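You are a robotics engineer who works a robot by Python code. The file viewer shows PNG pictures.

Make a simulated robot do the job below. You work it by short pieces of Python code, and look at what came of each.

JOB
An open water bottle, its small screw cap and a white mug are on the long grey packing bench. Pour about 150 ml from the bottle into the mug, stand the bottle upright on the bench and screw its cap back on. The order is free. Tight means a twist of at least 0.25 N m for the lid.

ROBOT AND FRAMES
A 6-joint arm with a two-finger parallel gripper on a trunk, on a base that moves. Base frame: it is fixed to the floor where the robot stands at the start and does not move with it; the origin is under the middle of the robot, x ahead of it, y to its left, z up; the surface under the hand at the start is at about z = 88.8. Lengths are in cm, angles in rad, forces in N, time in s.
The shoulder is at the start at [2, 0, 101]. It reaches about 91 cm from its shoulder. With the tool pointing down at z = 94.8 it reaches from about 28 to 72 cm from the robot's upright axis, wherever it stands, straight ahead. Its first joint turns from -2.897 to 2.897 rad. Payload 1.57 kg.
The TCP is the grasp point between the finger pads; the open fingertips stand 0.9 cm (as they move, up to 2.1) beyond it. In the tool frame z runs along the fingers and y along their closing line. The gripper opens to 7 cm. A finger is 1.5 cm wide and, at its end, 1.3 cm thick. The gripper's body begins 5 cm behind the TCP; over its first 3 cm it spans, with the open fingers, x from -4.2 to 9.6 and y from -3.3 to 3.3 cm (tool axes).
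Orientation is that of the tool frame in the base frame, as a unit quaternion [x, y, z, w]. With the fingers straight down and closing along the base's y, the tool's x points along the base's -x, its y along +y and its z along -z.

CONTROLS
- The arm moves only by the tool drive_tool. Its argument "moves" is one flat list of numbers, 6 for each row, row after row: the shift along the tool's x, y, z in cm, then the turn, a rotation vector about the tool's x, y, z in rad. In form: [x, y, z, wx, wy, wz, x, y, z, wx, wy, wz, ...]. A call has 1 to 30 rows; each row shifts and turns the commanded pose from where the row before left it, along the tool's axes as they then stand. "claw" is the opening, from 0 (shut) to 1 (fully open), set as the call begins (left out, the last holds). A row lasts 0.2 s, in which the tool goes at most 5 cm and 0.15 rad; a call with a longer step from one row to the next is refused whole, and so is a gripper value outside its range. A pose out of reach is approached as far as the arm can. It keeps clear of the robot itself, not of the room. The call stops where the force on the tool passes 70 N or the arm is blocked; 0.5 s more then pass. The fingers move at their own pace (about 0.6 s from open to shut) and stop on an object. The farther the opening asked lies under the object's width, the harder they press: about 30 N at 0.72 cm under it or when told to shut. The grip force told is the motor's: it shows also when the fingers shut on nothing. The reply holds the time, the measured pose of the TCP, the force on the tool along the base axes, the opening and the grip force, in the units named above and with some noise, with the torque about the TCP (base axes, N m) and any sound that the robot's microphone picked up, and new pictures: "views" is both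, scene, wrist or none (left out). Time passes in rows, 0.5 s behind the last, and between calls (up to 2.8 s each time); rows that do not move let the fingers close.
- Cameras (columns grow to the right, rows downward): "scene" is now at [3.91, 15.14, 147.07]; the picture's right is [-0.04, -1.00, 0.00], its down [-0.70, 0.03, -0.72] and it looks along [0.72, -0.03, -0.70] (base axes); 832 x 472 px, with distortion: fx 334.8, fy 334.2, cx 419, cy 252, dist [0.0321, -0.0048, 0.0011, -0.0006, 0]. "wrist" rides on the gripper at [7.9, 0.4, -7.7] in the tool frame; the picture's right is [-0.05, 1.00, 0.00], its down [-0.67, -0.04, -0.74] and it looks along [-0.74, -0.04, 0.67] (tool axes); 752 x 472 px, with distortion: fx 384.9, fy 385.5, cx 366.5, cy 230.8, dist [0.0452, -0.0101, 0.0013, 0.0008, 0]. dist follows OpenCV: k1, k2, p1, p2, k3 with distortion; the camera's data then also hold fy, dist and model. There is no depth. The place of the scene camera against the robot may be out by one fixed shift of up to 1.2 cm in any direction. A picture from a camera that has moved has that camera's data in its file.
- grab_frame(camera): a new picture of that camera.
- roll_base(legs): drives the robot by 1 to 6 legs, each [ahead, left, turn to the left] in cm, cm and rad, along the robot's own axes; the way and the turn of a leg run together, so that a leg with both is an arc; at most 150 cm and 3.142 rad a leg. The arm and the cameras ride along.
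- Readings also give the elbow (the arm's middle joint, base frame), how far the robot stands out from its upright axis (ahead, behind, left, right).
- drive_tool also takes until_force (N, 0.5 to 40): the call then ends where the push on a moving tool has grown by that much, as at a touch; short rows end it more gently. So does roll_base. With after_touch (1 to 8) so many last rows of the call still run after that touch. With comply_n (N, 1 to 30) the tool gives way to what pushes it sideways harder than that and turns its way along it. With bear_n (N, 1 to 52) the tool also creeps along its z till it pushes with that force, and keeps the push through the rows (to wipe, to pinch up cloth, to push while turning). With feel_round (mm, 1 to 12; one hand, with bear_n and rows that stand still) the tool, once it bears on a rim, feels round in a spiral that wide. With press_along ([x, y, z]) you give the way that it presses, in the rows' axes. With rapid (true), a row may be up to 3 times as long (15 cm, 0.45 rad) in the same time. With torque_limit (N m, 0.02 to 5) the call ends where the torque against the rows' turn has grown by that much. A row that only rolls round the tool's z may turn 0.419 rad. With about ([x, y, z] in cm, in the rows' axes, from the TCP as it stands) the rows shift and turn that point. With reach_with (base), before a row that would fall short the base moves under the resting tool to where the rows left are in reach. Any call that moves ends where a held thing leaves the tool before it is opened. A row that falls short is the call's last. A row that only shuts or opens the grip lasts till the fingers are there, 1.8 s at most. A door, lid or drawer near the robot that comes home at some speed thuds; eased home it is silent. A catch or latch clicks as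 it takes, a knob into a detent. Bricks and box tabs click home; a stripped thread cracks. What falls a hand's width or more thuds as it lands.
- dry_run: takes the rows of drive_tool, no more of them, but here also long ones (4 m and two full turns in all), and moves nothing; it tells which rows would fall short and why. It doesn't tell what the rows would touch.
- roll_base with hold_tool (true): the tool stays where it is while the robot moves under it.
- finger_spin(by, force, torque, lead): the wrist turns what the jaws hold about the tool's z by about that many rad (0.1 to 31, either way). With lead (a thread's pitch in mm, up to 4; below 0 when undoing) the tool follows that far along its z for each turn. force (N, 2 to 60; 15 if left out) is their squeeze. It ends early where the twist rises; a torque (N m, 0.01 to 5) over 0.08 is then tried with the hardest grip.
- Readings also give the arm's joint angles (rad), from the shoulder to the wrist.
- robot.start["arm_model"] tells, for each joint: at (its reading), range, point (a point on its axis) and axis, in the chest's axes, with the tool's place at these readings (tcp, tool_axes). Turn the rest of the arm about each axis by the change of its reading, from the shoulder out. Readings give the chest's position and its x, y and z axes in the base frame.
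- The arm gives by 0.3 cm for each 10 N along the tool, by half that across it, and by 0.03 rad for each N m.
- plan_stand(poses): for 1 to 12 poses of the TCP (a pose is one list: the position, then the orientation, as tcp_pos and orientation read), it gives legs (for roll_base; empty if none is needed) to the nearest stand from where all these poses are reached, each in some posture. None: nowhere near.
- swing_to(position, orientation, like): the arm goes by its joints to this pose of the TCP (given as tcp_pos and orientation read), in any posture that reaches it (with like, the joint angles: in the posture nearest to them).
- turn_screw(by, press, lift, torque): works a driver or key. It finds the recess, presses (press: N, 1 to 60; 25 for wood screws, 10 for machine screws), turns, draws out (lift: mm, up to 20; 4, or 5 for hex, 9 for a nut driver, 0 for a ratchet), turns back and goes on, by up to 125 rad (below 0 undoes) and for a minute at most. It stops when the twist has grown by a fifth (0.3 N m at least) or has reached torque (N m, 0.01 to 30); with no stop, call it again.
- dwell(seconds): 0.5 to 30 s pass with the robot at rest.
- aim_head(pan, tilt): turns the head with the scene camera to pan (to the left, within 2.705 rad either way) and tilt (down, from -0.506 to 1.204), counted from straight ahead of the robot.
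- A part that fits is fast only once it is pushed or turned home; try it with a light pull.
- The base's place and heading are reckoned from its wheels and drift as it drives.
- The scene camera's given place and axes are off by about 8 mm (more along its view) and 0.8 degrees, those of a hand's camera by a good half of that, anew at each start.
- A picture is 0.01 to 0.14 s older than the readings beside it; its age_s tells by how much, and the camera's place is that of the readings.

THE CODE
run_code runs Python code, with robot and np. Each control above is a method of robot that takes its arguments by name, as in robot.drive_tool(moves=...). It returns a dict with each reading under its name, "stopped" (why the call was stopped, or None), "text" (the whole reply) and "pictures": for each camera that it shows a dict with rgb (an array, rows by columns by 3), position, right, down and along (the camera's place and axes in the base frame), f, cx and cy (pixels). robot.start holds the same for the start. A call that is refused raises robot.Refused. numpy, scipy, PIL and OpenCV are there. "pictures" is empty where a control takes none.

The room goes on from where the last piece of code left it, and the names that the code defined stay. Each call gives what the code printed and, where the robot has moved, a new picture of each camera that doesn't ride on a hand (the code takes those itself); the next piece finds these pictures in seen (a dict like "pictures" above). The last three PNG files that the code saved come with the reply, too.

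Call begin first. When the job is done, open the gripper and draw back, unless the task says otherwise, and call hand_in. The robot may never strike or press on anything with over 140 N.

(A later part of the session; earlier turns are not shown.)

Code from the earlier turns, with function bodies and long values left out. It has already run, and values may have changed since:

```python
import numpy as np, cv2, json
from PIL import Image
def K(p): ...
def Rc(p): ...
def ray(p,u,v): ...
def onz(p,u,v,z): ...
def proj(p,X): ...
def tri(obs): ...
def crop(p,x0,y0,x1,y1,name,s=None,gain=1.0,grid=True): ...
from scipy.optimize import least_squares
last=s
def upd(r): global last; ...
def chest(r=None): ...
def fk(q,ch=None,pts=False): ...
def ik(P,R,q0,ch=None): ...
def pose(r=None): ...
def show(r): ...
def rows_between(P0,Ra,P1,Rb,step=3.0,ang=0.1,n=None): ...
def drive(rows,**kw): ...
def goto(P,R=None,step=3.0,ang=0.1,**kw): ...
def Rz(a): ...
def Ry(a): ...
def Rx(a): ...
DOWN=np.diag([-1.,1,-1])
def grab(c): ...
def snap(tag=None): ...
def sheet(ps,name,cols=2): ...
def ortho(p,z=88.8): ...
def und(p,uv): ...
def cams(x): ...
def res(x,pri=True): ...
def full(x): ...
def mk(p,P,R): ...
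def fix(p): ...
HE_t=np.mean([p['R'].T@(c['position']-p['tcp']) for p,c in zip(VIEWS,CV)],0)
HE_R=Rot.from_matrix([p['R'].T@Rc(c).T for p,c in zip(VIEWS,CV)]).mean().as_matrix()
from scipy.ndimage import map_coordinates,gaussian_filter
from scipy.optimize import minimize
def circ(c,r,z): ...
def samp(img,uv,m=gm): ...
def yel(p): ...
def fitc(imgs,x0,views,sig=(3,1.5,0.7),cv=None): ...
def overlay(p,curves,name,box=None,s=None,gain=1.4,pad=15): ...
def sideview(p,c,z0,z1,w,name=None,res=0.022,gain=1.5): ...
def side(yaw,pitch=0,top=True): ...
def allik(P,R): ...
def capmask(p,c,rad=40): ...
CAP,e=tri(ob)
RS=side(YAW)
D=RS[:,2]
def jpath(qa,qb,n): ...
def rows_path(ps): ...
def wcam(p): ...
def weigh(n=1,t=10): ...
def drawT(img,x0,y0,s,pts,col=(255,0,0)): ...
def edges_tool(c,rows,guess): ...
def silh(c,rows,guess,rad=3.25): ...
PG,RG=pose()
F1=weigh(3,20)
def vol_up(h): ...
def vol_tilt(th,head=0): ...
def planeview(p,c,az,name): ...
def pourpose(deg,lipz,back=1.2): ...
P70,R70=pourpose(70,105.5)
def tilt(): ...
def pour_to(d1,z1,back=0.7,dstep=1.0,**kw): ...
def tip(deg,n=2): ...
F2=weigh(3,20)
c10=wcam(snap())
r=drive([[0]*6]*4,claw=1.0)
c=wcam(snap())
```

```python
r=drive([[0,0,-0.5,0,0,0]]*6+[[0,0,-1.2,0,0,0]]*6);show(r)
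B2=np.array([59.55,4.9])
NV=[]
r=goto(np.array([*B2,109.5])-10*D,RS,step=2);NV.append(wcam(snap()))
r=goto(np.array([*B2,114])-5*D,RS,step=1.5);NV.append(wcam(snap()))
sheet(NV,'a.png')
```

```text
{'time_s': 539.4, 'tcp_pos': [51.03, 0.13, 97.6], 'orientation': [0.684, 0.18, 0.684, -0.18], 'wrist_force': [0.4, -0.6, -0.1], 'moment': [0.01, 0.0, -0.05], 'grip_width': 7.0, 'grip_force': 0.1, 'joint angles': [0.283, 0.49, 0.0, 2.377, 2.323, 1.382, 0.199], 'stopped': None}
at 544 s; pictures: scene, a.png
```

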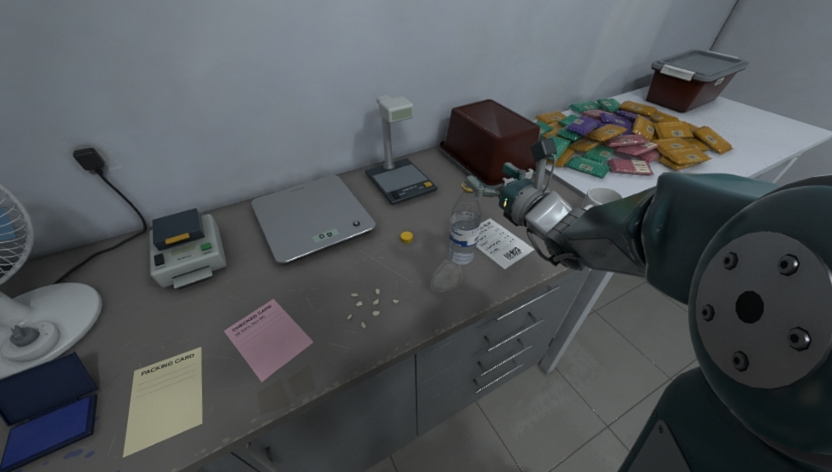

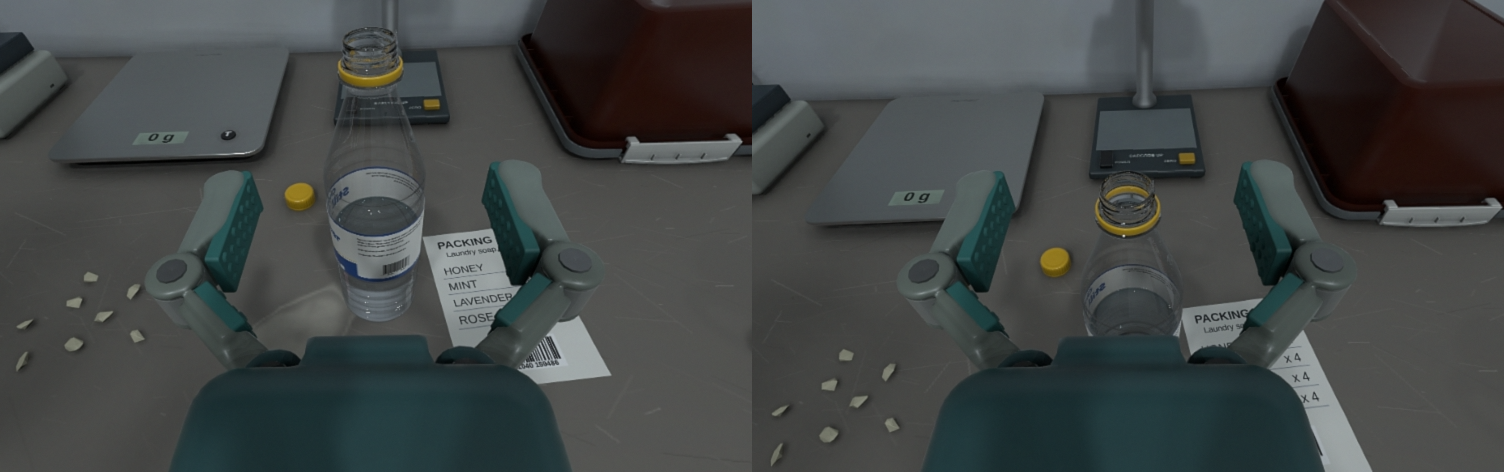

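```python
r=goto(np.array([*B2,122])-13*D,RS,step=2)
RC=Rz(-0.15)@DOWN
qb,e=ik(np.array([46,17,120.]),RC,[-.3,.1,0,1.6,0,1.5,.3]);print(qb,e)
ps=jpath(last['joint angles'],qb,26)
print(min(np.linalg.norm(P-[*B2,110]) for P,R in ps))
r=drive(rows_path(ps));show(r)
r=goto([60,21,116],RC,step=2,claw=0.62);show(r)
r=goto([CAP[0],CAP[1],103],RC,step=1.5,until_force=5);show(r)
c=wcam(snap());Image.fromarray(c['rgb']).save('b.png');print(fk(last['joint angles'],pts=True))
```

```text
[-0.37   0.216  0.     1.364 -0.001  1.563  0.52 ] 1.6250818961380116e-14
16.753659140599318
{'time_s': 550.8, 'tcp_pos': [46.23, 17.3, 119.83], 'orientation': [0.078, 0.997, -0.002, 0.002], 'wrist_force': [0.1, -0.2, 0.0], 'moment': [-0.03, 0.03, 0.0], 'grip_width': 7.0, 'grip_force': 0.0, 'joint angles': [-0.372, 0.215, 0.0, 1.361, -0.003, 1.562, 0.527], 'stopped': None}
{'time_s': 552.9, 'tcp_pos': [59.97, 20.92, 116.03], 'orientation': [0.073, 0.997, 0.001, -0.002], 'wrist_force': [0.4, 0.0, -0.2], 'moment': [-0.01, -0.01, -0.01], 'grip_width': 4.32, 'grip_force': 0.1, 'joint angles': [-0.344, 0.723, 0.0, 0.679, 0.003, 1.74, 0.492], 'stopped': None}
{'time_s': 559.2, 'tcp_pos': [65.84, 18.33, 103.09], 'orientation': [0.073, 0.997, 0.0, 0.002], 'wrist_force': [0.1, -0.9, 1.4], 'moment': [0.01, 0.0, -0.02], 'grip_width': 4.32, 'grip_force': 0.1, 'joint angles': [-0.278, 0.866, 0.0, 0.785, 0.0, 1.484, 0.424], 'stopped': None}
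[[  2.06    0.017  84.257]
 [  2.08    0.02  101.007]
 [ 10.052   2.299 108.037]
 [ 31.006   8.273 121.542]
 [ 42.276  11.488 124.408]
 [ 65.601  18.141 122.457]
 [ 65.638  18.157 115.457]]
at 560 s; pictures: scene, b.png
```

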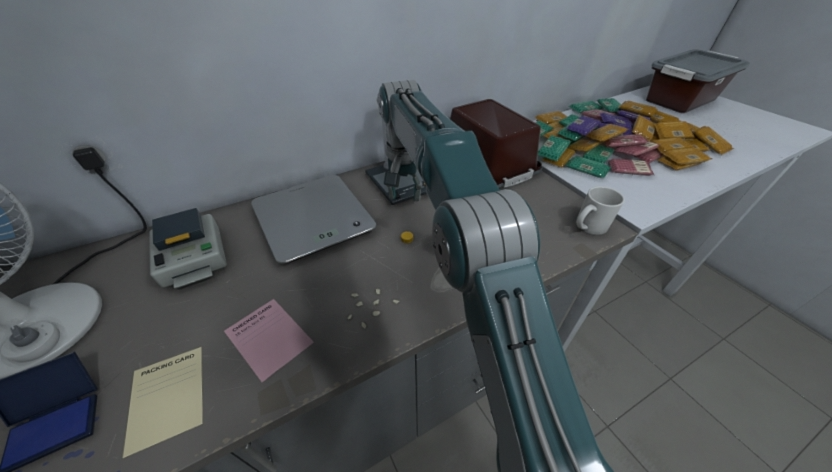

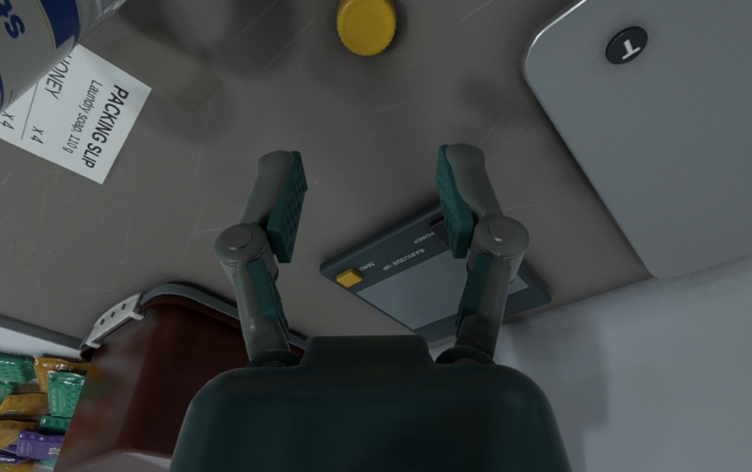

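```python
r=goto([CAP[0],CAP[1],94.2],RC,step=1.0,until_force=3);show(r)
c=wcam(snap());Image.fromarray(c['rgb']).save('b.png')
def capfit(c,x0,h=1.2,fixed=None):
    # silhouette of an upright cylinder in yellow
    Y=gaussian_filter(yel(c),.6);uv=proj(c,[x0[0],x0[1],89.4])[0]
    m=(Y>0.40).astype(np.uint8);n,l,st,ce=cv2.connectedComponentsWithStats(m)
    k=1+np.argmin(np.linalg.norm(ce[1:]-uv,axis=1)+1000*(st[1:,4]<200))
    cn=max(cv2.findContours((l==k).astype(np.uint8),cv2.RETR_EXTERNAL,cv2.CHAIN_APPROX_NONE)[0],key=len)[:,0].astype(float)
    def f(x):
        pts=np.vstack([proj(c,circ(x,x[2],88.8)),proj(c,circ(x,x[2],88.8+h-.08)),proj(c,circ(x,x[2]-.08,88.8+h))]).astype(np.float32)
        hull=cv2.convexHull(pts)
        return [cv2.pointPolygonTest(hull,(float(u),float(v)),True)-.5 for u,v in cn]
    o=least_squares(f,[x0[0],x0[1],1.5],diff_step=1e-4,loss='soft_l1');return o.x,np.std(o.fun)
x,e=capfit(c,CAP);print(x,e,c['R'].T@(np.array([x[0],x[1],90])-c['tcp']))
overlay(c,[circ(x,x[2],88.8),circ(x,x[2],90.0)],'a.png',pad=40)
```

```text
{'time_s': 563.7, 'tcp_pos': [65.79, 18.15, 94.3], 'orientation': [0.077, 0.997, 0.0, 0.001], 'wrist_force': [0.6, 0.2, 0.3], 'moment': [0.01, 0.03, 0.04], 'grip_width': 4.32, 'grip_force': 0.0, 'joint angles': [-0.276, 0.899, 0.0, 0.972, 0.0, 1.265, 0.431], 'stopped': None}
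[65.718 18.193  1.532] 0.4851600284072689 [0.087 0.031 4.34 ]
at 564 s; pictures: scene, b.png, a.png
```

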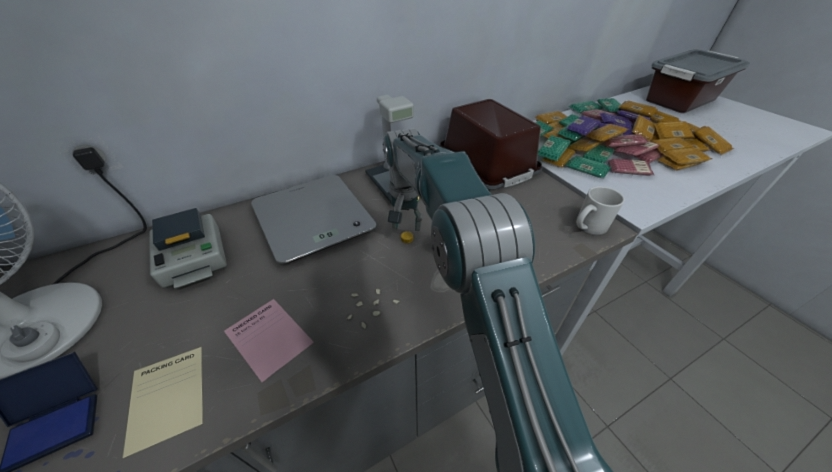

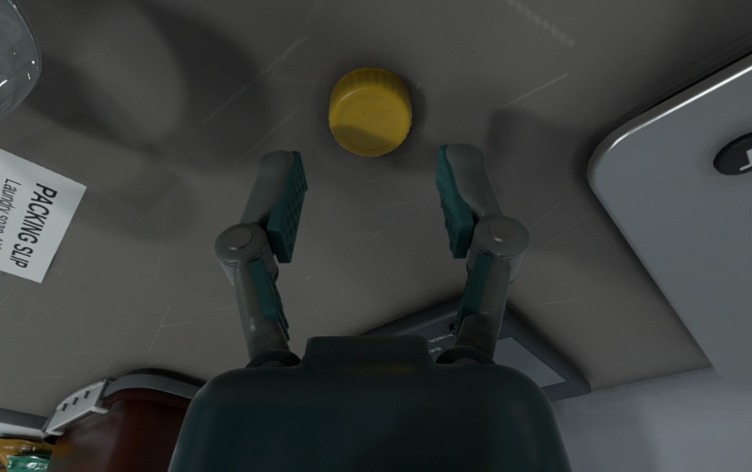

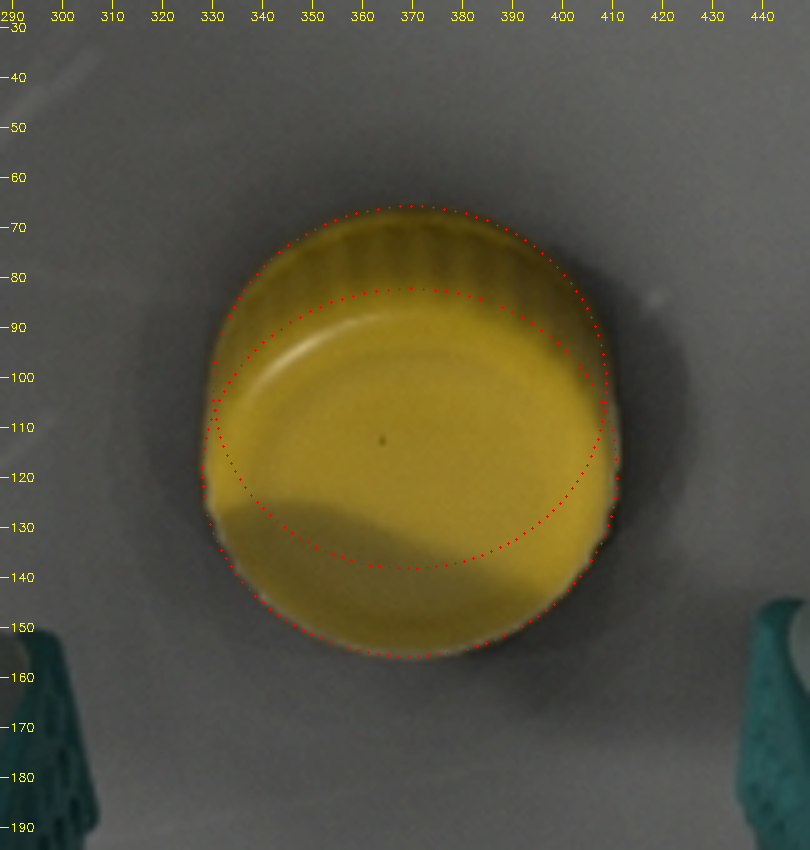

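```python
obs=[]
def meas_cap():
    p=snap();c=mk(p,p['tcp']+p['R']@HE_t,p['R']@HE_R);x,e=capfit(c,CAP)
    t=p['R'].T@(np.array([x[0],x[1],89.4])-p['tcp']);obs.append((p['tcp'],p['R'],t));print(p['q'][6],x,round(e,2),t,p['tcp']);return t
meas_cap()
for a in(1.2,1.2,-1.2,-1.2):
    drive([[0,0,0,0,0,a/6]]*6);meas_cap()
A=[];b=[]
for P,R,t in obs:
    A.append(np.c_[np.eye(2),R[:2,:2]]);b.append((P+R@t)[:2])
sol=np.linalg.lstsq(np.vstack(A),np.hstack(b),rcond=None)[0];print('cap',sol[:2],'bias in tool',sol[2:],np.vstack(A)@sol-np.hstack(b))
```

```text
0.431 [65.772 18.195  1.533] 0.48 [0.035 0.041 4.94 ] [65.79 18.15 94.34]
1.627 [65.871 18.195  1.544] 0.56 [0.013 0.05  4.86 ] [65.82 18.15 94.26]
2.826 [65.855 18.136  1.54 ] 0.55 [0.04  0.076 4.87 ] [65.76 18.14 94.27]
1.628 [65.744 18.219  1.535] 0.51 [0.035 0.091 4.77 ] [65.67 18.16 94.17]
0.426 [65.643 18.208  1.524] 0.49 [0.075 0.038 4.76 ] [65.71 18.14 94.16]
cap [65.768 18.136] bias in tool [0.066 0.053] [-0.062  0.004 -0.065  0.018 -0.002 -0.007  0.062 -0.006  0.067 -0.009]
at 574 s; pictures: scene
```

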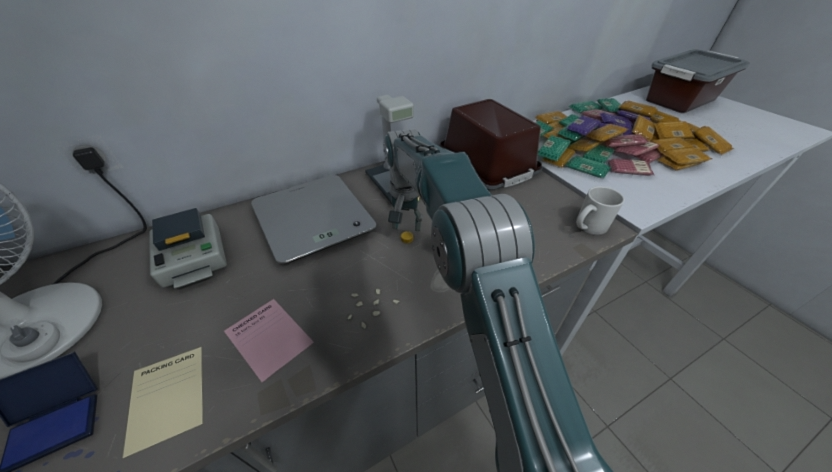

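```python
r=drive([[0,0,0.7,0,0,0]]*4,until_force=3);show(r)
r=drive([[0,0,0.1,0,0,0]]*14,until_force=2.5);show(r)
print(weigh(1,2))
p=snap();Image.fromarray(p['rgb']).save('b.png');print(p['tcp'])
```

```text
{'time_s': 575.0, 'tcp_pos': [65.74, 17.97, 91.42], 'orientation': [0.077, 0.997, 0.002, 0.0], 'wrist_force': [-1.3, 0.9, 0.6], 'moment': [0.0, 0.01, 0.03], 'grip_width': 4.32, 'grip_force': 0.1, 'joint angles': [-0.274, 0.925, 0.0, 1.005, 0.005, 1.211, 0.426], 'stopped': None}
STOPPED stopped in row 10: the force on the tool changed by as much as was asked; the commanded pose now lies on the row's line, as far along as the tool got
{'time_s': 577.5, 'tcp_pos': [65.75, 18.23, 90.75], 'orientation': [0.077, 0.997, 0.002, 0.0], 'wrist_force': [-0.1, -0.7, 0.5], 'moment': [-0.03, 0.02, 0.0], 'grip_width': 4.32, 'grip_force': 0.0, 'joint angles': [-0.274, 0.934, 0.0, 1.011, 0.005, 1.196, 0.426], 'stopped': "stopped in row 10: the force on the tool changed by as much as was asked; the commanded pose now lies on the row's line, as far along as the tool got"}
mean forces [[-0.09, 0.16, -0.22]]
[-0.09  0.16 -0.22]
[65.75 18.23 90.76]
at 580 s; pictures: scene, b.png
```

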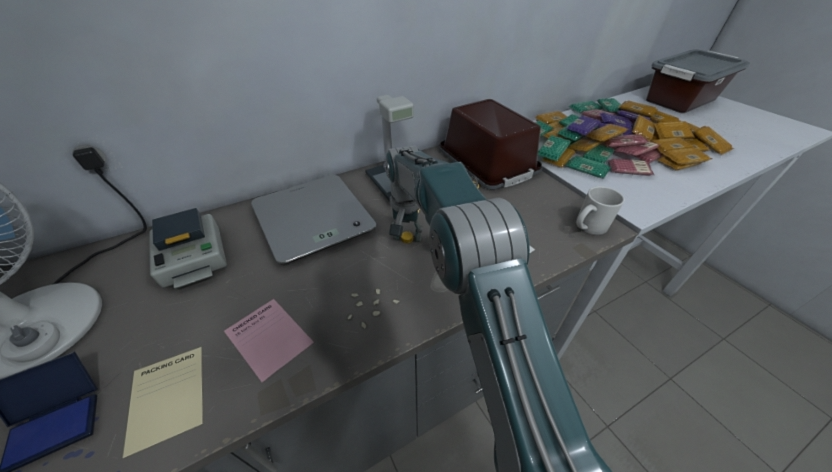

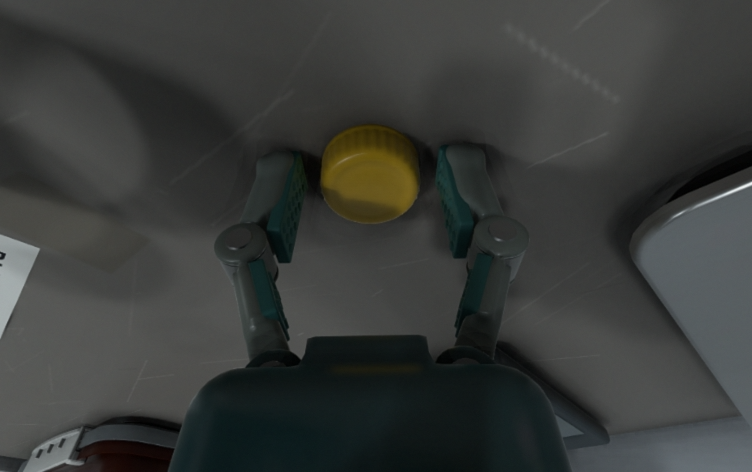

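```python
AXB=np.array([0.045,0.055])
def capfit_tool(p,x0=(0,0,1.9),r=1.535,h=1.2,thr=.40,clipy=None):
    # x = centre of the cap's lower edge in the tool frame
    c=mk(p,HE_t,HE_R);Y=gaussian_filter(yel(p),.6);uv=proj(c,[x0[0],x0[1],x0[2]-h])[0]
    m=(Y>thr).astype(np.uint8);n,l,st,ce=cv2.connectedComponentsWithStats(m)
    k=1+np.argmin(np.linalg.norm(ce[1:]-uv,axis=1)+1000*(st[1:,4]<200))
    cn=max(cv2.findContours((l==k).astype(np.uint8),cv2.RETR_EXTERNAL,cv2.CHAIN_APPROX_NONE)[0],key=len)[:,0].astype(float)
    if clipy: cn=cn[np.abs(cn[:,0]-ce[k,0])<clipy]
    def f(x):
        pts=np.vstack([proj(c,circ(x,r,x[2])),proj(c,circ(x,r,x[2]-h+.08)),proj(c,circ(x,r-.08,x[2]-h))]).astype(np.float32)
        hull=cv2.convexHull(pts)
        return [cv2.pointPolygonTest(hull,(float(u),float(v)),True)-.5 for u,v in cn]
    o=least_squares(lambda y:f(y-5),np.array(x0)+5,diff_step=1e-3,loss='soft_l1');return o.x-5,np.std(o.fun)
print(capfit_tool(p))
r=drive([[0,0,-0.28,0,0,0],[0]*6,[0]*6]);p=snap();x,e=capfit_tool(p,(0,0,2.2));print(x,e,p['tcp'],p['R'][:,2]);meas_cap()
```

```text
(array([-0.002,  0.029,  1.887]), np.float64(0.8370722385447629))
[0.006 0.037 2.101] 0.8777871580340393 [65.79 18.19 90.81] [ 0.     0.004 -1.   ]
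0.426 [65.716 18.247  1.517] 0.85 [0.082 0.039 1.41 ] [65.79 18.19 90.81]
at 582 s; pictures: scene
```

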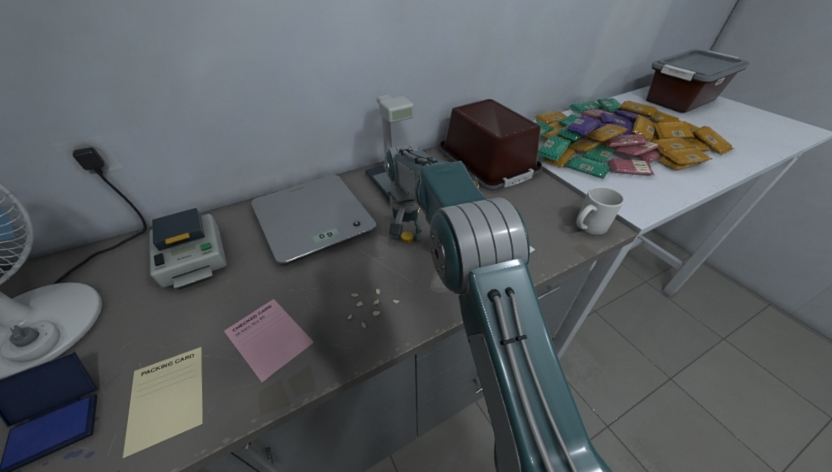

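```python
r=drive([[0,0,-0.1,0,0,0],[0]*6,[0]*6])
r=drive([[0]*6]*4,claw=0.47);show(r);print(r['mean force'])
r=drive([[0]*6]*4,claw=0.38);show(r);print(r['mean force'])
r=drive([[0]*6]*5,claw=0.0);show(r);print(r['mean force'])
p=snap();print(capfit_tool(p,(0,0,2.2),clipy=35));crop(p,290,100,450,260,'a.png',gain=1.8);PCAP=p
```

```text
{'time_s': 583.8, 'tcp_pos': [65.69, 18.12, 90.92], 'orientation': [0.077, 0.997, 0.001, -0.001], 'wrist_force': [0.2, -0.7, 0.4], 'moment': [0.03, 0.01, 0.01], 'grip_width': 3.26, 'grip_force': 0.0, 'joint angles': [-0.274, 0.93, 0.0, 1.005, 0.003, 1.204, 0.426], 'stopped': None}
[-0.2, 0.0, -0.03]
{'time_s': 585.0, 'tcp_pos': [65.69, 18.11, 90.95], 'orientation': [0.077, 0.997, -0.001, -0.003], 'wrist_force': [0.2, 1.4, -0.3], 'moment': [0.03, -0.02, 0.02], 'grip_width': 3.11, 'grip_force': 14.2, 'joint angles': [-0.274, 0.932, 0.0, 1.002, 0.002, 1.21, 0.428], 'stopped': None}
[0.14, -0.08, 0.38]
{'time_s': 586.4, 'tcp_pos': [65.82, 18.12, 90.99], 'orientation': [0.077, 0.997, 0.0, 0.002], 'wrist_force': [1.1, -0.3, 3.1], 'moment': [-0.02, 0.04, 0.04], 'grip_width': 3.11, 'grip_force': 29.0, 'joint angles': [-0.278, 0.929, 0.0, 1.007, 0.0, 1.199, 0.431], 'stopped': None}
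[0.19, -0.38, 1.75]
(array([0.023, 0.043, 2.254]), np.float64(0.38452999179147807))
at 587 s; pictures: scene, a.png
```

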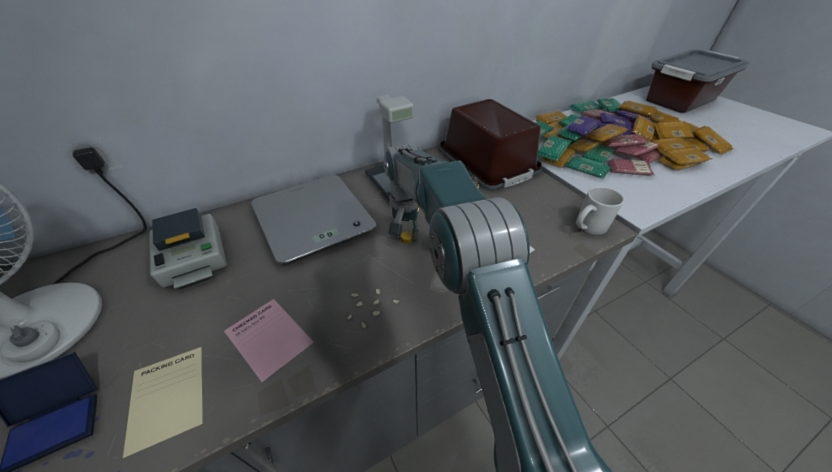

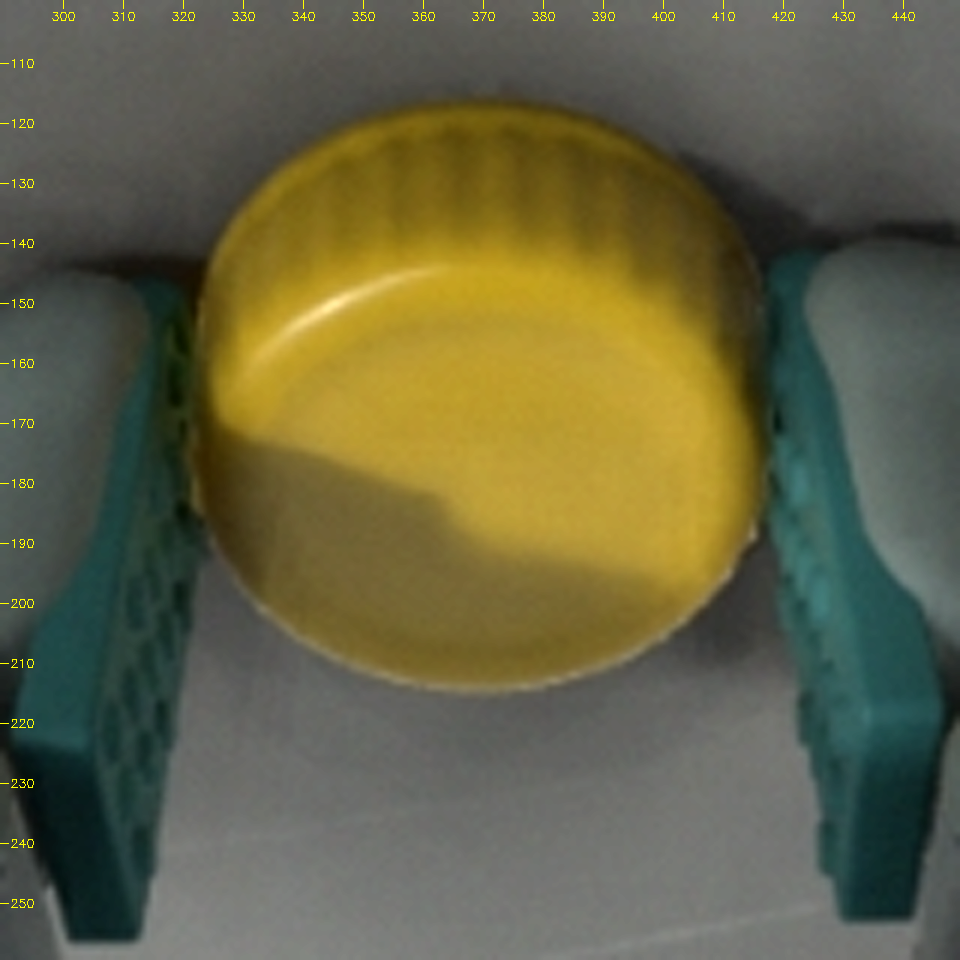

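```python
r=drive([[0,0,-0.5,0,0,0]]*2+[[0,0,-1.5,0,0,0]]*7);show(r)
r=goto([60,20,117.5],RC,step=2)
r=goto([*B2,117.5],Rz(0.085)@DOWN,step=1.5)
r=goto([*B2,116.5],Rz(0.085)@DOWN,step=.5);show(r)
p=snap();print(capfit_tool(p,(0,0,2.2),clipy=35));crop(p,270,20,470,260,'a.png',gain=1.6)
```

```text
{'time_s': 589.3, 'tcp_pos': [65.66, 18.17, 102.53], 'orientation': [0.077, 0.997, 0.0, 0.002], 'wrist_force': [-0.2, 0.0, -0.1], 'moment': [-0.01, -0.01, 0.02], 'grip_width': 3.11, 'grip_force': 28.8, 'joint angles': [-0.276, 0.862, 0.0, 0.81, 0.0, 1.464, 0.429], 'stopped': None}
{'time_s': 594.8, 'tcp_pos': [59.42, 4.9, 116.61], 'orientation': [-0.044, 0.999, -0.002, 0.002], 'wrist_force': [-0.2, 0.1, 0.3], 'moment': [0.0, 0.03, 0.03], 'grip_width': 3.11, 'grip_force': 29.6, 'joint angles': [-0.084, 0.539, 0.0, 0.976, -0.002, 1.621, -0.003], 'stopped': None}
(array([0.071, 0.051, 2.189]), np.float64(0.4258406900088241))
at 595 s; pictures: scene, a.png
```

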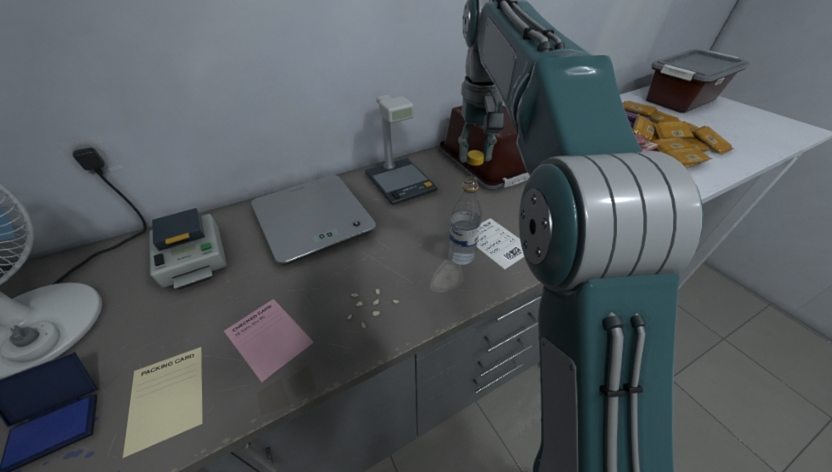

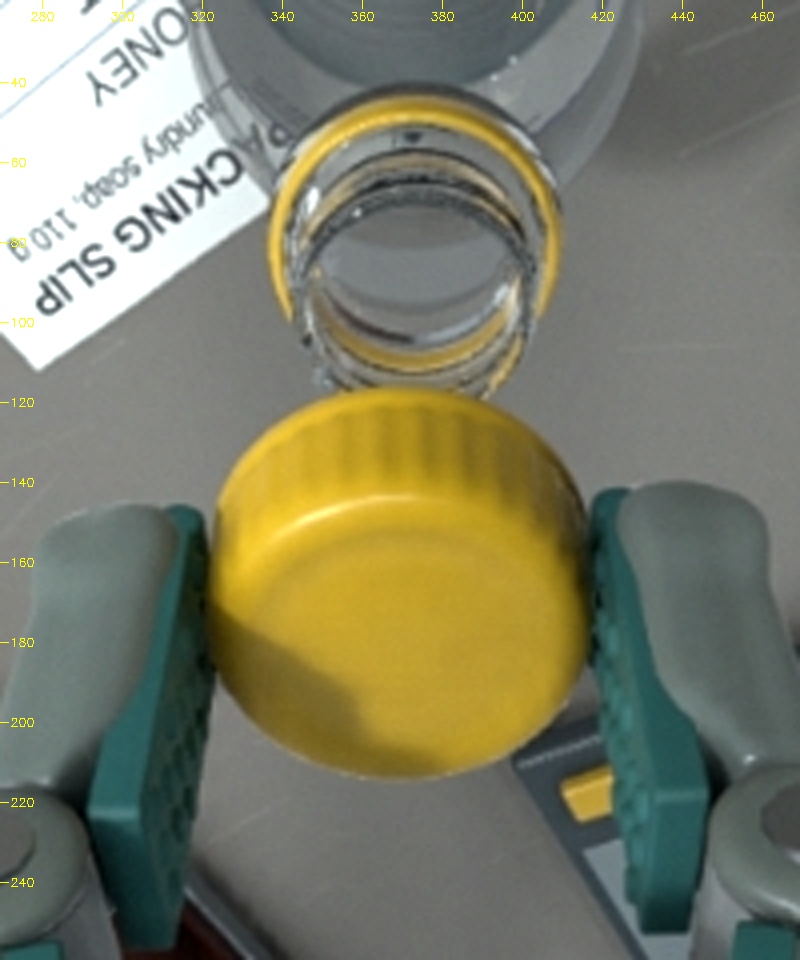

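```python
def ringfit(p,z,x0=(0,0),r=1.50,amax=100):
    c=mk(p,HE_t,HE_R);Y=yel(p);th=np.radians(np.linspace(-amax,amax,100));x=np.array(x0,float)
    for sg in(2.5,1.2,.8):
        Bm=gaussian_filter(Y,sg)
        def f(x):
            uv=proj(c,np.c_[x[0]+r*np.cos(th),x[1]+r*np.sin(th),np.full(len(th),z)]);return -map_coordinates(Bm,[uv[:,1],uv[:,0]],order=1).mean()
        o=minimize(f,x,method='Nelder-Mead',options=dict(initial_simplex=np.vstack([x,x+np.eye(2)*.1]),xatol=.002));x=o.x
    return x,-o.fun
RO=[]
def meas_ring(z=None):
    p=snap();x,v=ringfit(p,z or ZR);RO.append((p,x));print(p['q'],x,round(v,2),p['tcp'],p['R'][:,2]);return x
ZR=116.55-108.66
meas_ring()
def roll(a,step=.25,**kw):
    n=int(np.ceil(abs(a)/step));return drive([[0,0,0,0,0,a/n]]*n,**kw)
for a in(1.45,1.4,-1.4,-1.45,-1.45,-1.45):
    roll(a);meas_ring()
A=np.vstack([np.c_[p['R'][:2,:2].T,np.eye(2)] for p,x in RO]);b=np.hstack([x for p,x in RO])
sol=np.linalg.lstsq(A,b,rcond=None)[0];print('neck - axis (base xy)',sol[:2],'bias',sol[2:],A@sol-b)
p=RO[-1][0];overlay(mk(p,HE_t,HE_R),[circ(RO[-1][1],1.5,ZR)],'a.png',pad=30)
```

```text
[-0.084, 0.539, 0.0, 0.976, -0.002, 1.623, -0.003] [-0.278  0.187] 0.6 [ 59.41   4.9  116.63] [ 0.002 -0.004 -1.   ]
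[-0.082, 0.538, 0.0, 0.977, 0.002, 1.621, 1.445] [0.102 0.352] 0.54 [ 59.41   4.87 116.6 ] [ 0.003  0.003 -1.   ]
[-0.082, 0.538, 0.0, 0.979, 0.0, 1.62, 2.845] [ 0.296 -0.029] 0.56 [ 59.43   4.94 116.53] [ 0.002 -0.002 -1.   ]
[-0.082, 0.541, 0.0, 0.974, 0.002, 1.625, 1.452] [0.038 0.386] 0.54 [ 59.42   4.99 116.56] [-0.     0.003 -1.   ]
[-0.084, 0.541, 0.0, 0.974, 0.002, 1.625, 0.0] [-0.313  0.123] 0.59 [ 59.47   4.96 116.47] [-0.002  0.002 -1.   ]
[-0.082, 0.539, 0.0, 0.976, 0.0, 1.623, -1.454] [-0.187 -0.226] 0.64 [ 59.34   4.78 116.61] [ 0.001 -0.001 -1.   ]
[-0.084, 0.539, 0.0, 0.977, 0.0, 1.621, -2.902] [ 0.25  -0.151] 0.59 [ 59.34   4.88 116.55] [ 0.004 -0.    -1.   ]
neck - axis (base xy) [0.282 0.152] bias [-0.014  0.04 ] [-0.031 -0.02  -0.026 -0.004  0.008  0.032  0.04  -0.039  0.006  0.045  0.011 -0.011 -0.009 -0.004]
at 609 s; pictures: scene, a.png
```

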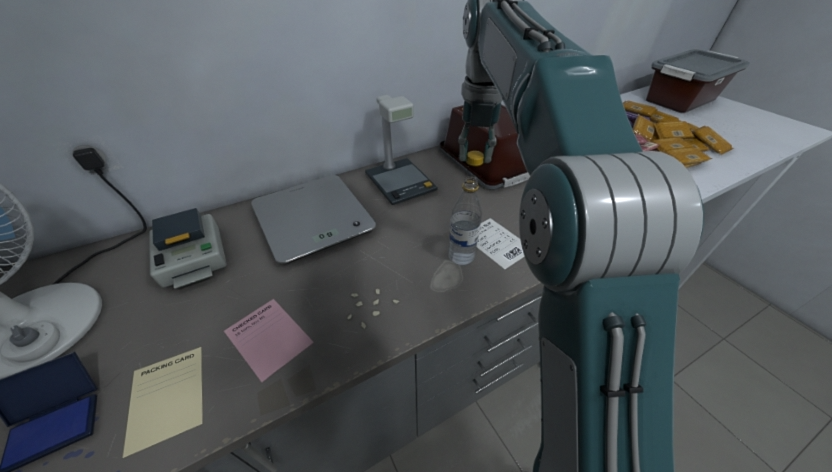

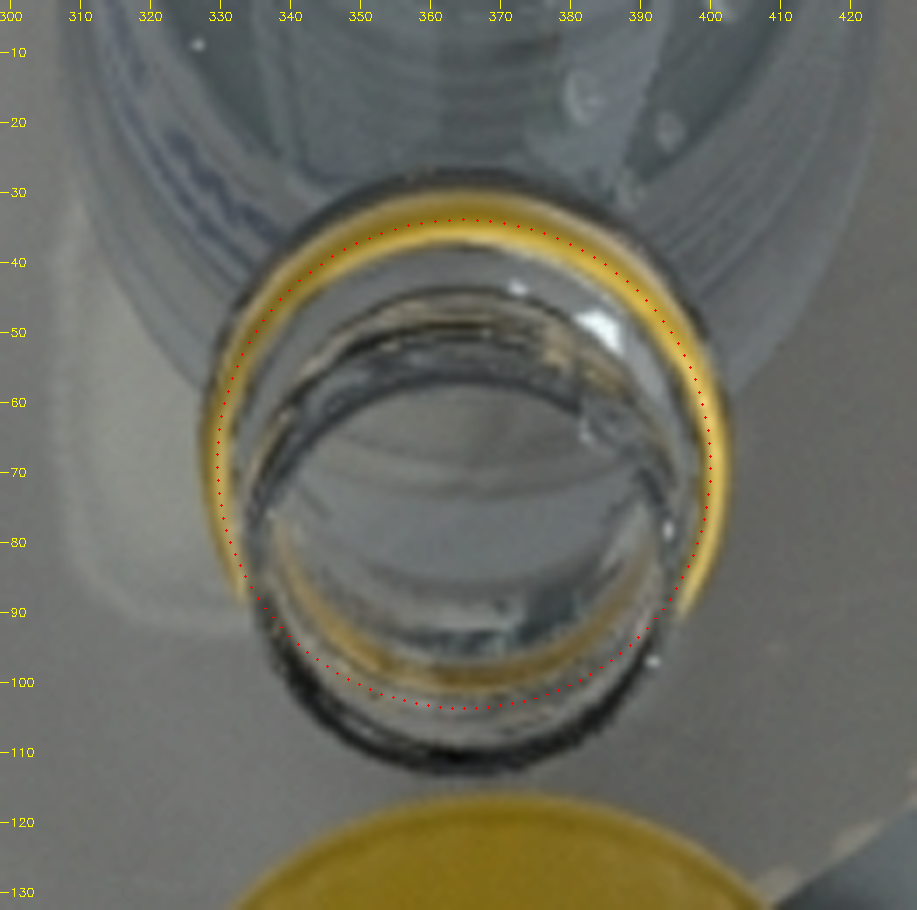

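```python
def shift(d,n=1,**kw):
    P,R=pose();return drive([np.r_[R.T@np.array(d,float)/n,0,0,0]]*n,**kw)
shift([0.28,0.15,0]);r=shift([0,0,-3.45],6,until_force=3);show(r)
def centre_check(seq,amax=60):
    O=[]
    for a in seq:
        if a: roll(a)
        p=snap();O.append(p)
    z=np.mean([p['tcp'][2] for p in O])-108.66
    X=[ringfit(p,z,amax=amax)[0] for p in O]
    for p,x in zip(O,X): print(p['q'][6],x,p['tcp'],p['R'][:,2])
    A=np.vstack([np.c_[p['R'][:2,:2].T,np.eye(2)] for p in O]);b=np.hstack(X)
    sol=np.linalg.lstsq(A,b,rcond=None)[0];print('neck - axis',sol[:2],'bias',sol[2:],A@sol-b);return sol,O,X,z
sol,O,X,z=centre_check([0,1.57,1.57,1.57,-4.71])
overlay(mk(O[-1],HE_t,HE_R),[circ(X[-1],1.5,z)],'a.png',pad=60)
```

```text
{'time_s': 611.7, 'tcp_pos': [59.59, 5.22, 113.17], 'orientation': [0.997, -0.079, 0.002, 0.0], 'wrist_force': [0.3, -0.2, -0.1], 'moment': [0.03, 0.0, -0.01], 'grip_width': 3.11, 'grip_force': 29.2, 'joint angles': [-0.086, 0.536, 0.0, 1.077, 0.0, 1.525, -2.899], 'stopped': None}
-2.899 [-0.019  0.07 ] [ 59.59   5.22 113.19] [ 0.004 -0.    -1.   ]
-1.333 [-0.02   0.078] [ 59.62   5.18 113.18] [ 0.003  0.003 -1.   ]
0.239 [-0.04   0.057] [ 59.6    5.17 113.18] [-0.002 -0.002 -1.   ]
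1.805 [-0.064  0.047] [ 59.61   5.17 113.13] [-0.001  0.004 -1.   ]
-2.901 [-0.057  0.021] [ 59.72   5.13 113.11] [ 0.002 -0.    -1.   ]
neck - axis [-0.006 -0.004] bias [-0.039  0.054] [-0.025 -0.012 -0.014 -0.019  0.007 -0.008  0.02   0.001  0.012  0.038]
at 624 s; pictures: scene, a.png
```

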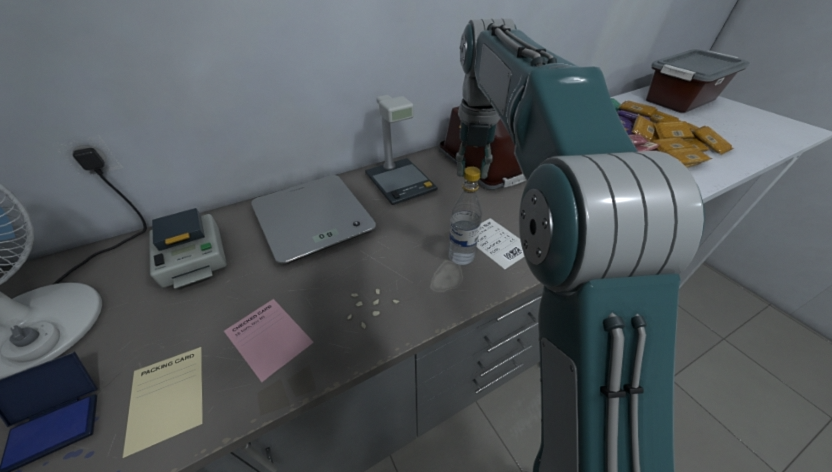

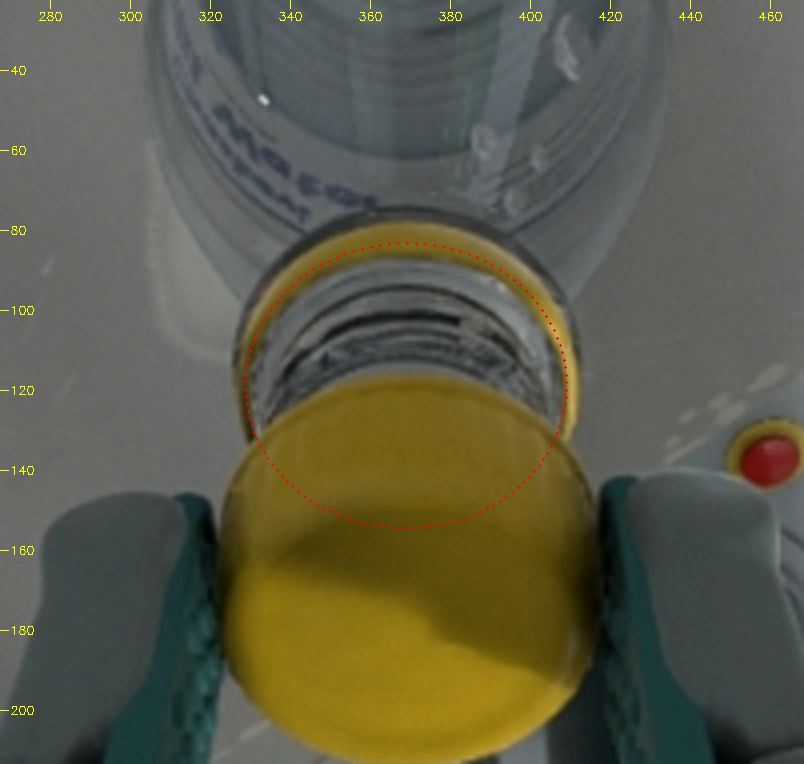

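```python
r=drive([[0,0,0.1,0,0,0]]*22,until_force=4);show(r)
print(weigh(1,2));show(last)
p=snap();crop(p,270,40,470,240,'a.png',gain=1.8);print(ringfit(p,p['tcp'][2]-108.66,amax=55))
crop(grab('scene'),440,140,510,210,'b.png',gain=1.6,s=10)
```

```text
STOPPED stopped in row 19: the force on the tool changed by as much as was asked; the commanded pose now lies on the row's line, as far along as the tool got
{'time_s': 628.4, 'tcp_pos': [59.55, 5.1, 111.66], 'orientation': [0.997, -0.078, 0.001, 0.0], 'wrist_force': [-0.5, -0.8, -0.1], 'moment': [0.03, -0.02, -0.02], 'grip_width': 3.11, 'grip_force': 29.2, 'joint angles': [-0.086, 0.534, 0.0, 1.122, 0.002, 1.484, -2.899], 'stopped': "stopped in row 19: the force on the tool changed by as much as was asked; the commanded pose now lies on the row's line, as far along as the tool got"}
mean forces [[-0.25, -0.06, -0.97]]
[-0.25 -0.06 -0.97]
{'time_s': 630.4, 'tcp_pos': [59.56, 5.1, 111.66], 'orientation': [0.997, -0.078, 0.001, 0.0], 'wrist_force': [-0.4, -0.2, -0.4], 'moment': [-0.01, 0.01, -0.01], 'grip_width': 3.11, 'grip_force': 29.4, 'joint angles': [-0.086, 0.534, 0.0, 1.122, 0.002, 1.484, -2.899], 'stopped': None}
(array([-0.064,  0.038]), np.float64(0.6333223364674904))
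at 631 s; pictures: scene, a.png, b.png
```

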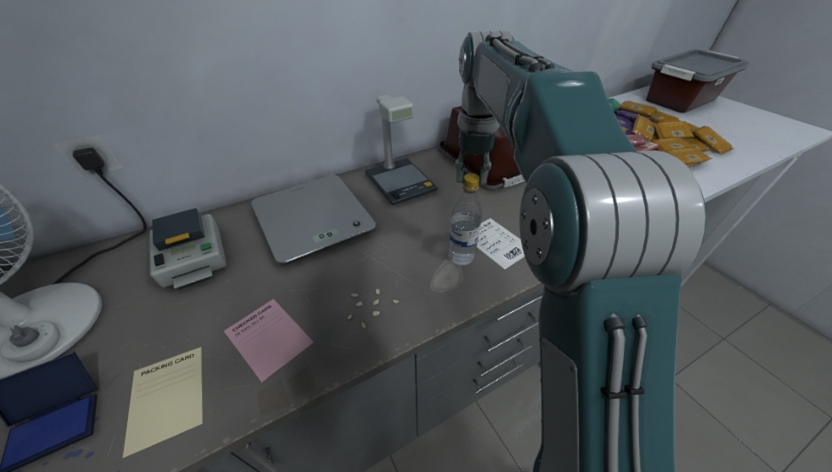

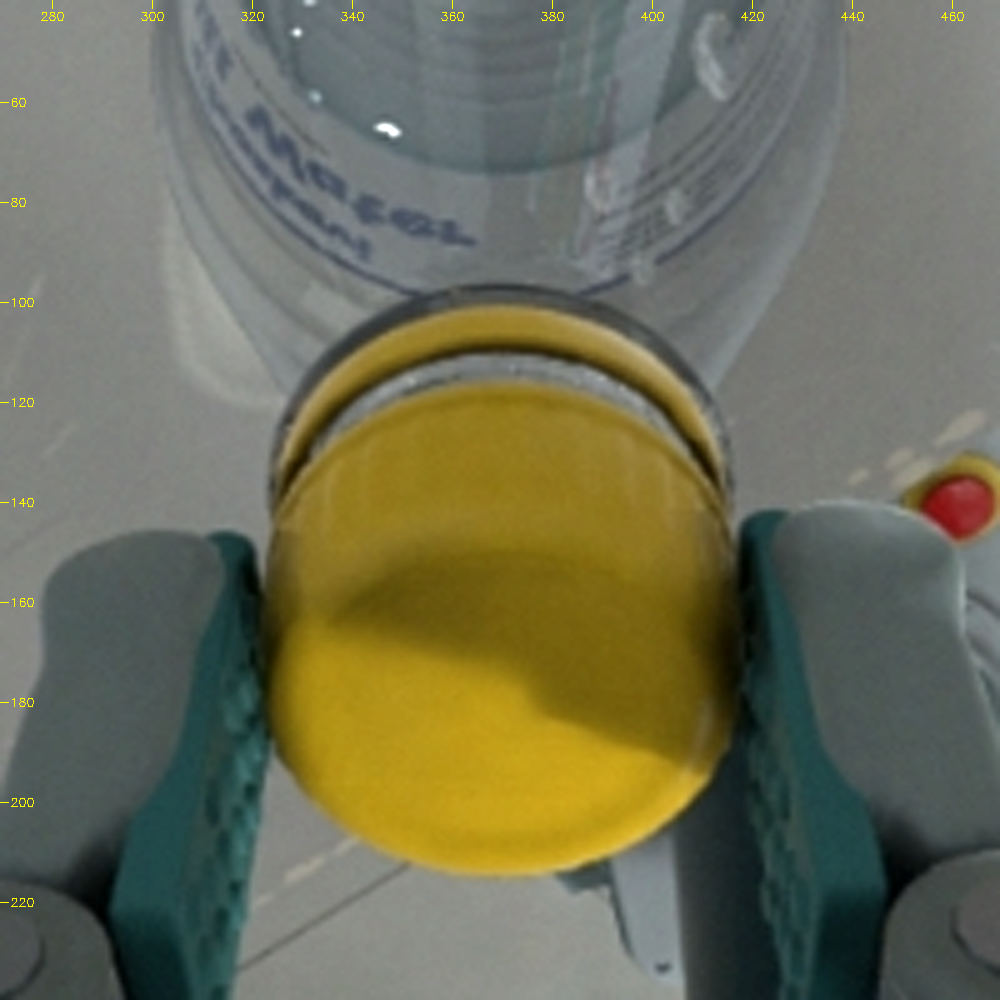

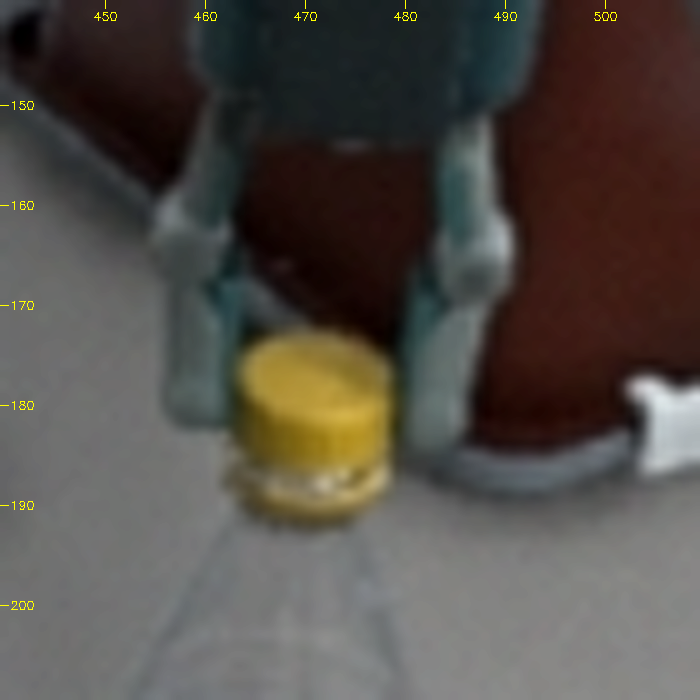

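```python
def look(name='b.png'):
    return crop(grab('scene'),430,160,510,275,name,gain=1.7,s=5)
L=[look()]
for k in range(2):
    r=drive([[0]*6]+[[0,0,0,0,0,.14]]*10,bear_n=8,torque_limit=0.15);print(r['text']);L.append(look())
    if r['stopped']:break
sheet(L,'b.png',cols=len(L))
p=grab('wrist');crop(p,270,40,470,240,'a.png',gain=1.8)
```

```text
time_s: 633.7
tcp_pos: [59.71, 5.16, 111.54]
orientation: [0.713, -0.701, 0.0, -0.001]
wrist_force: [-0.8, -0.2, 7.8]
moment: [-0.15, 0.14, 0.02]
grip_width: 3.11
grip_force: 28.9
joint angles: [-0.084, 0.534, 0.0, 1.124, 0.003, 1.482, -1.503]
elbow: [23.68, 1.67, 130.32]
joints allow a turn about the tool's z of: [4.363, -1.396]
robot x, y, heading: [0.12, -0.11, -0.0]
stands out: [63.8, 37.0, 32.6, 32.6]
chest position: [0.14, 0.1, 100.88]
chest axes: [[1.0, 0.0, -0.0011], [0.0, 1.0, -0.0009], [0.0011, 0.0009, 1.0]]
head pan, tilt: [-0.002, 0.799]
time_s: 636.3
tcp_pos: [59.65, 5.04, 111.65]
orientation: [-0.096, 0.995, 0.0, 0.001]
wrist_force: [-0.6, -1.0, 7.3]
moment: [0.03, 0.06, 0.02]
grip_width: 3.11
grip_force: 29.2
joint angles: [-0.086, 0.534, 0.0, 1.127, 0.002, 1.477, -0.105]
elbow: [23.4, 1.95, 130.08]
joints allow a turn about the tool's z of: [2.967, -2.793]
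robot x, y, heading: [0.12, -0.11, -0.0]
stands out: [64.1, 37.0, 32.6, 32.6]
chest position: [0.13, 0.1, 100.88]
chest axes: [[1.0, 0.0, -0.0011], [0.0, 1.0, -0.0009], [0.0011, 0.0009, 1.0]]
head pan, tilt: [-0.002, 0.799]
at 636 s; pictures: scene, b.png, a.png
```

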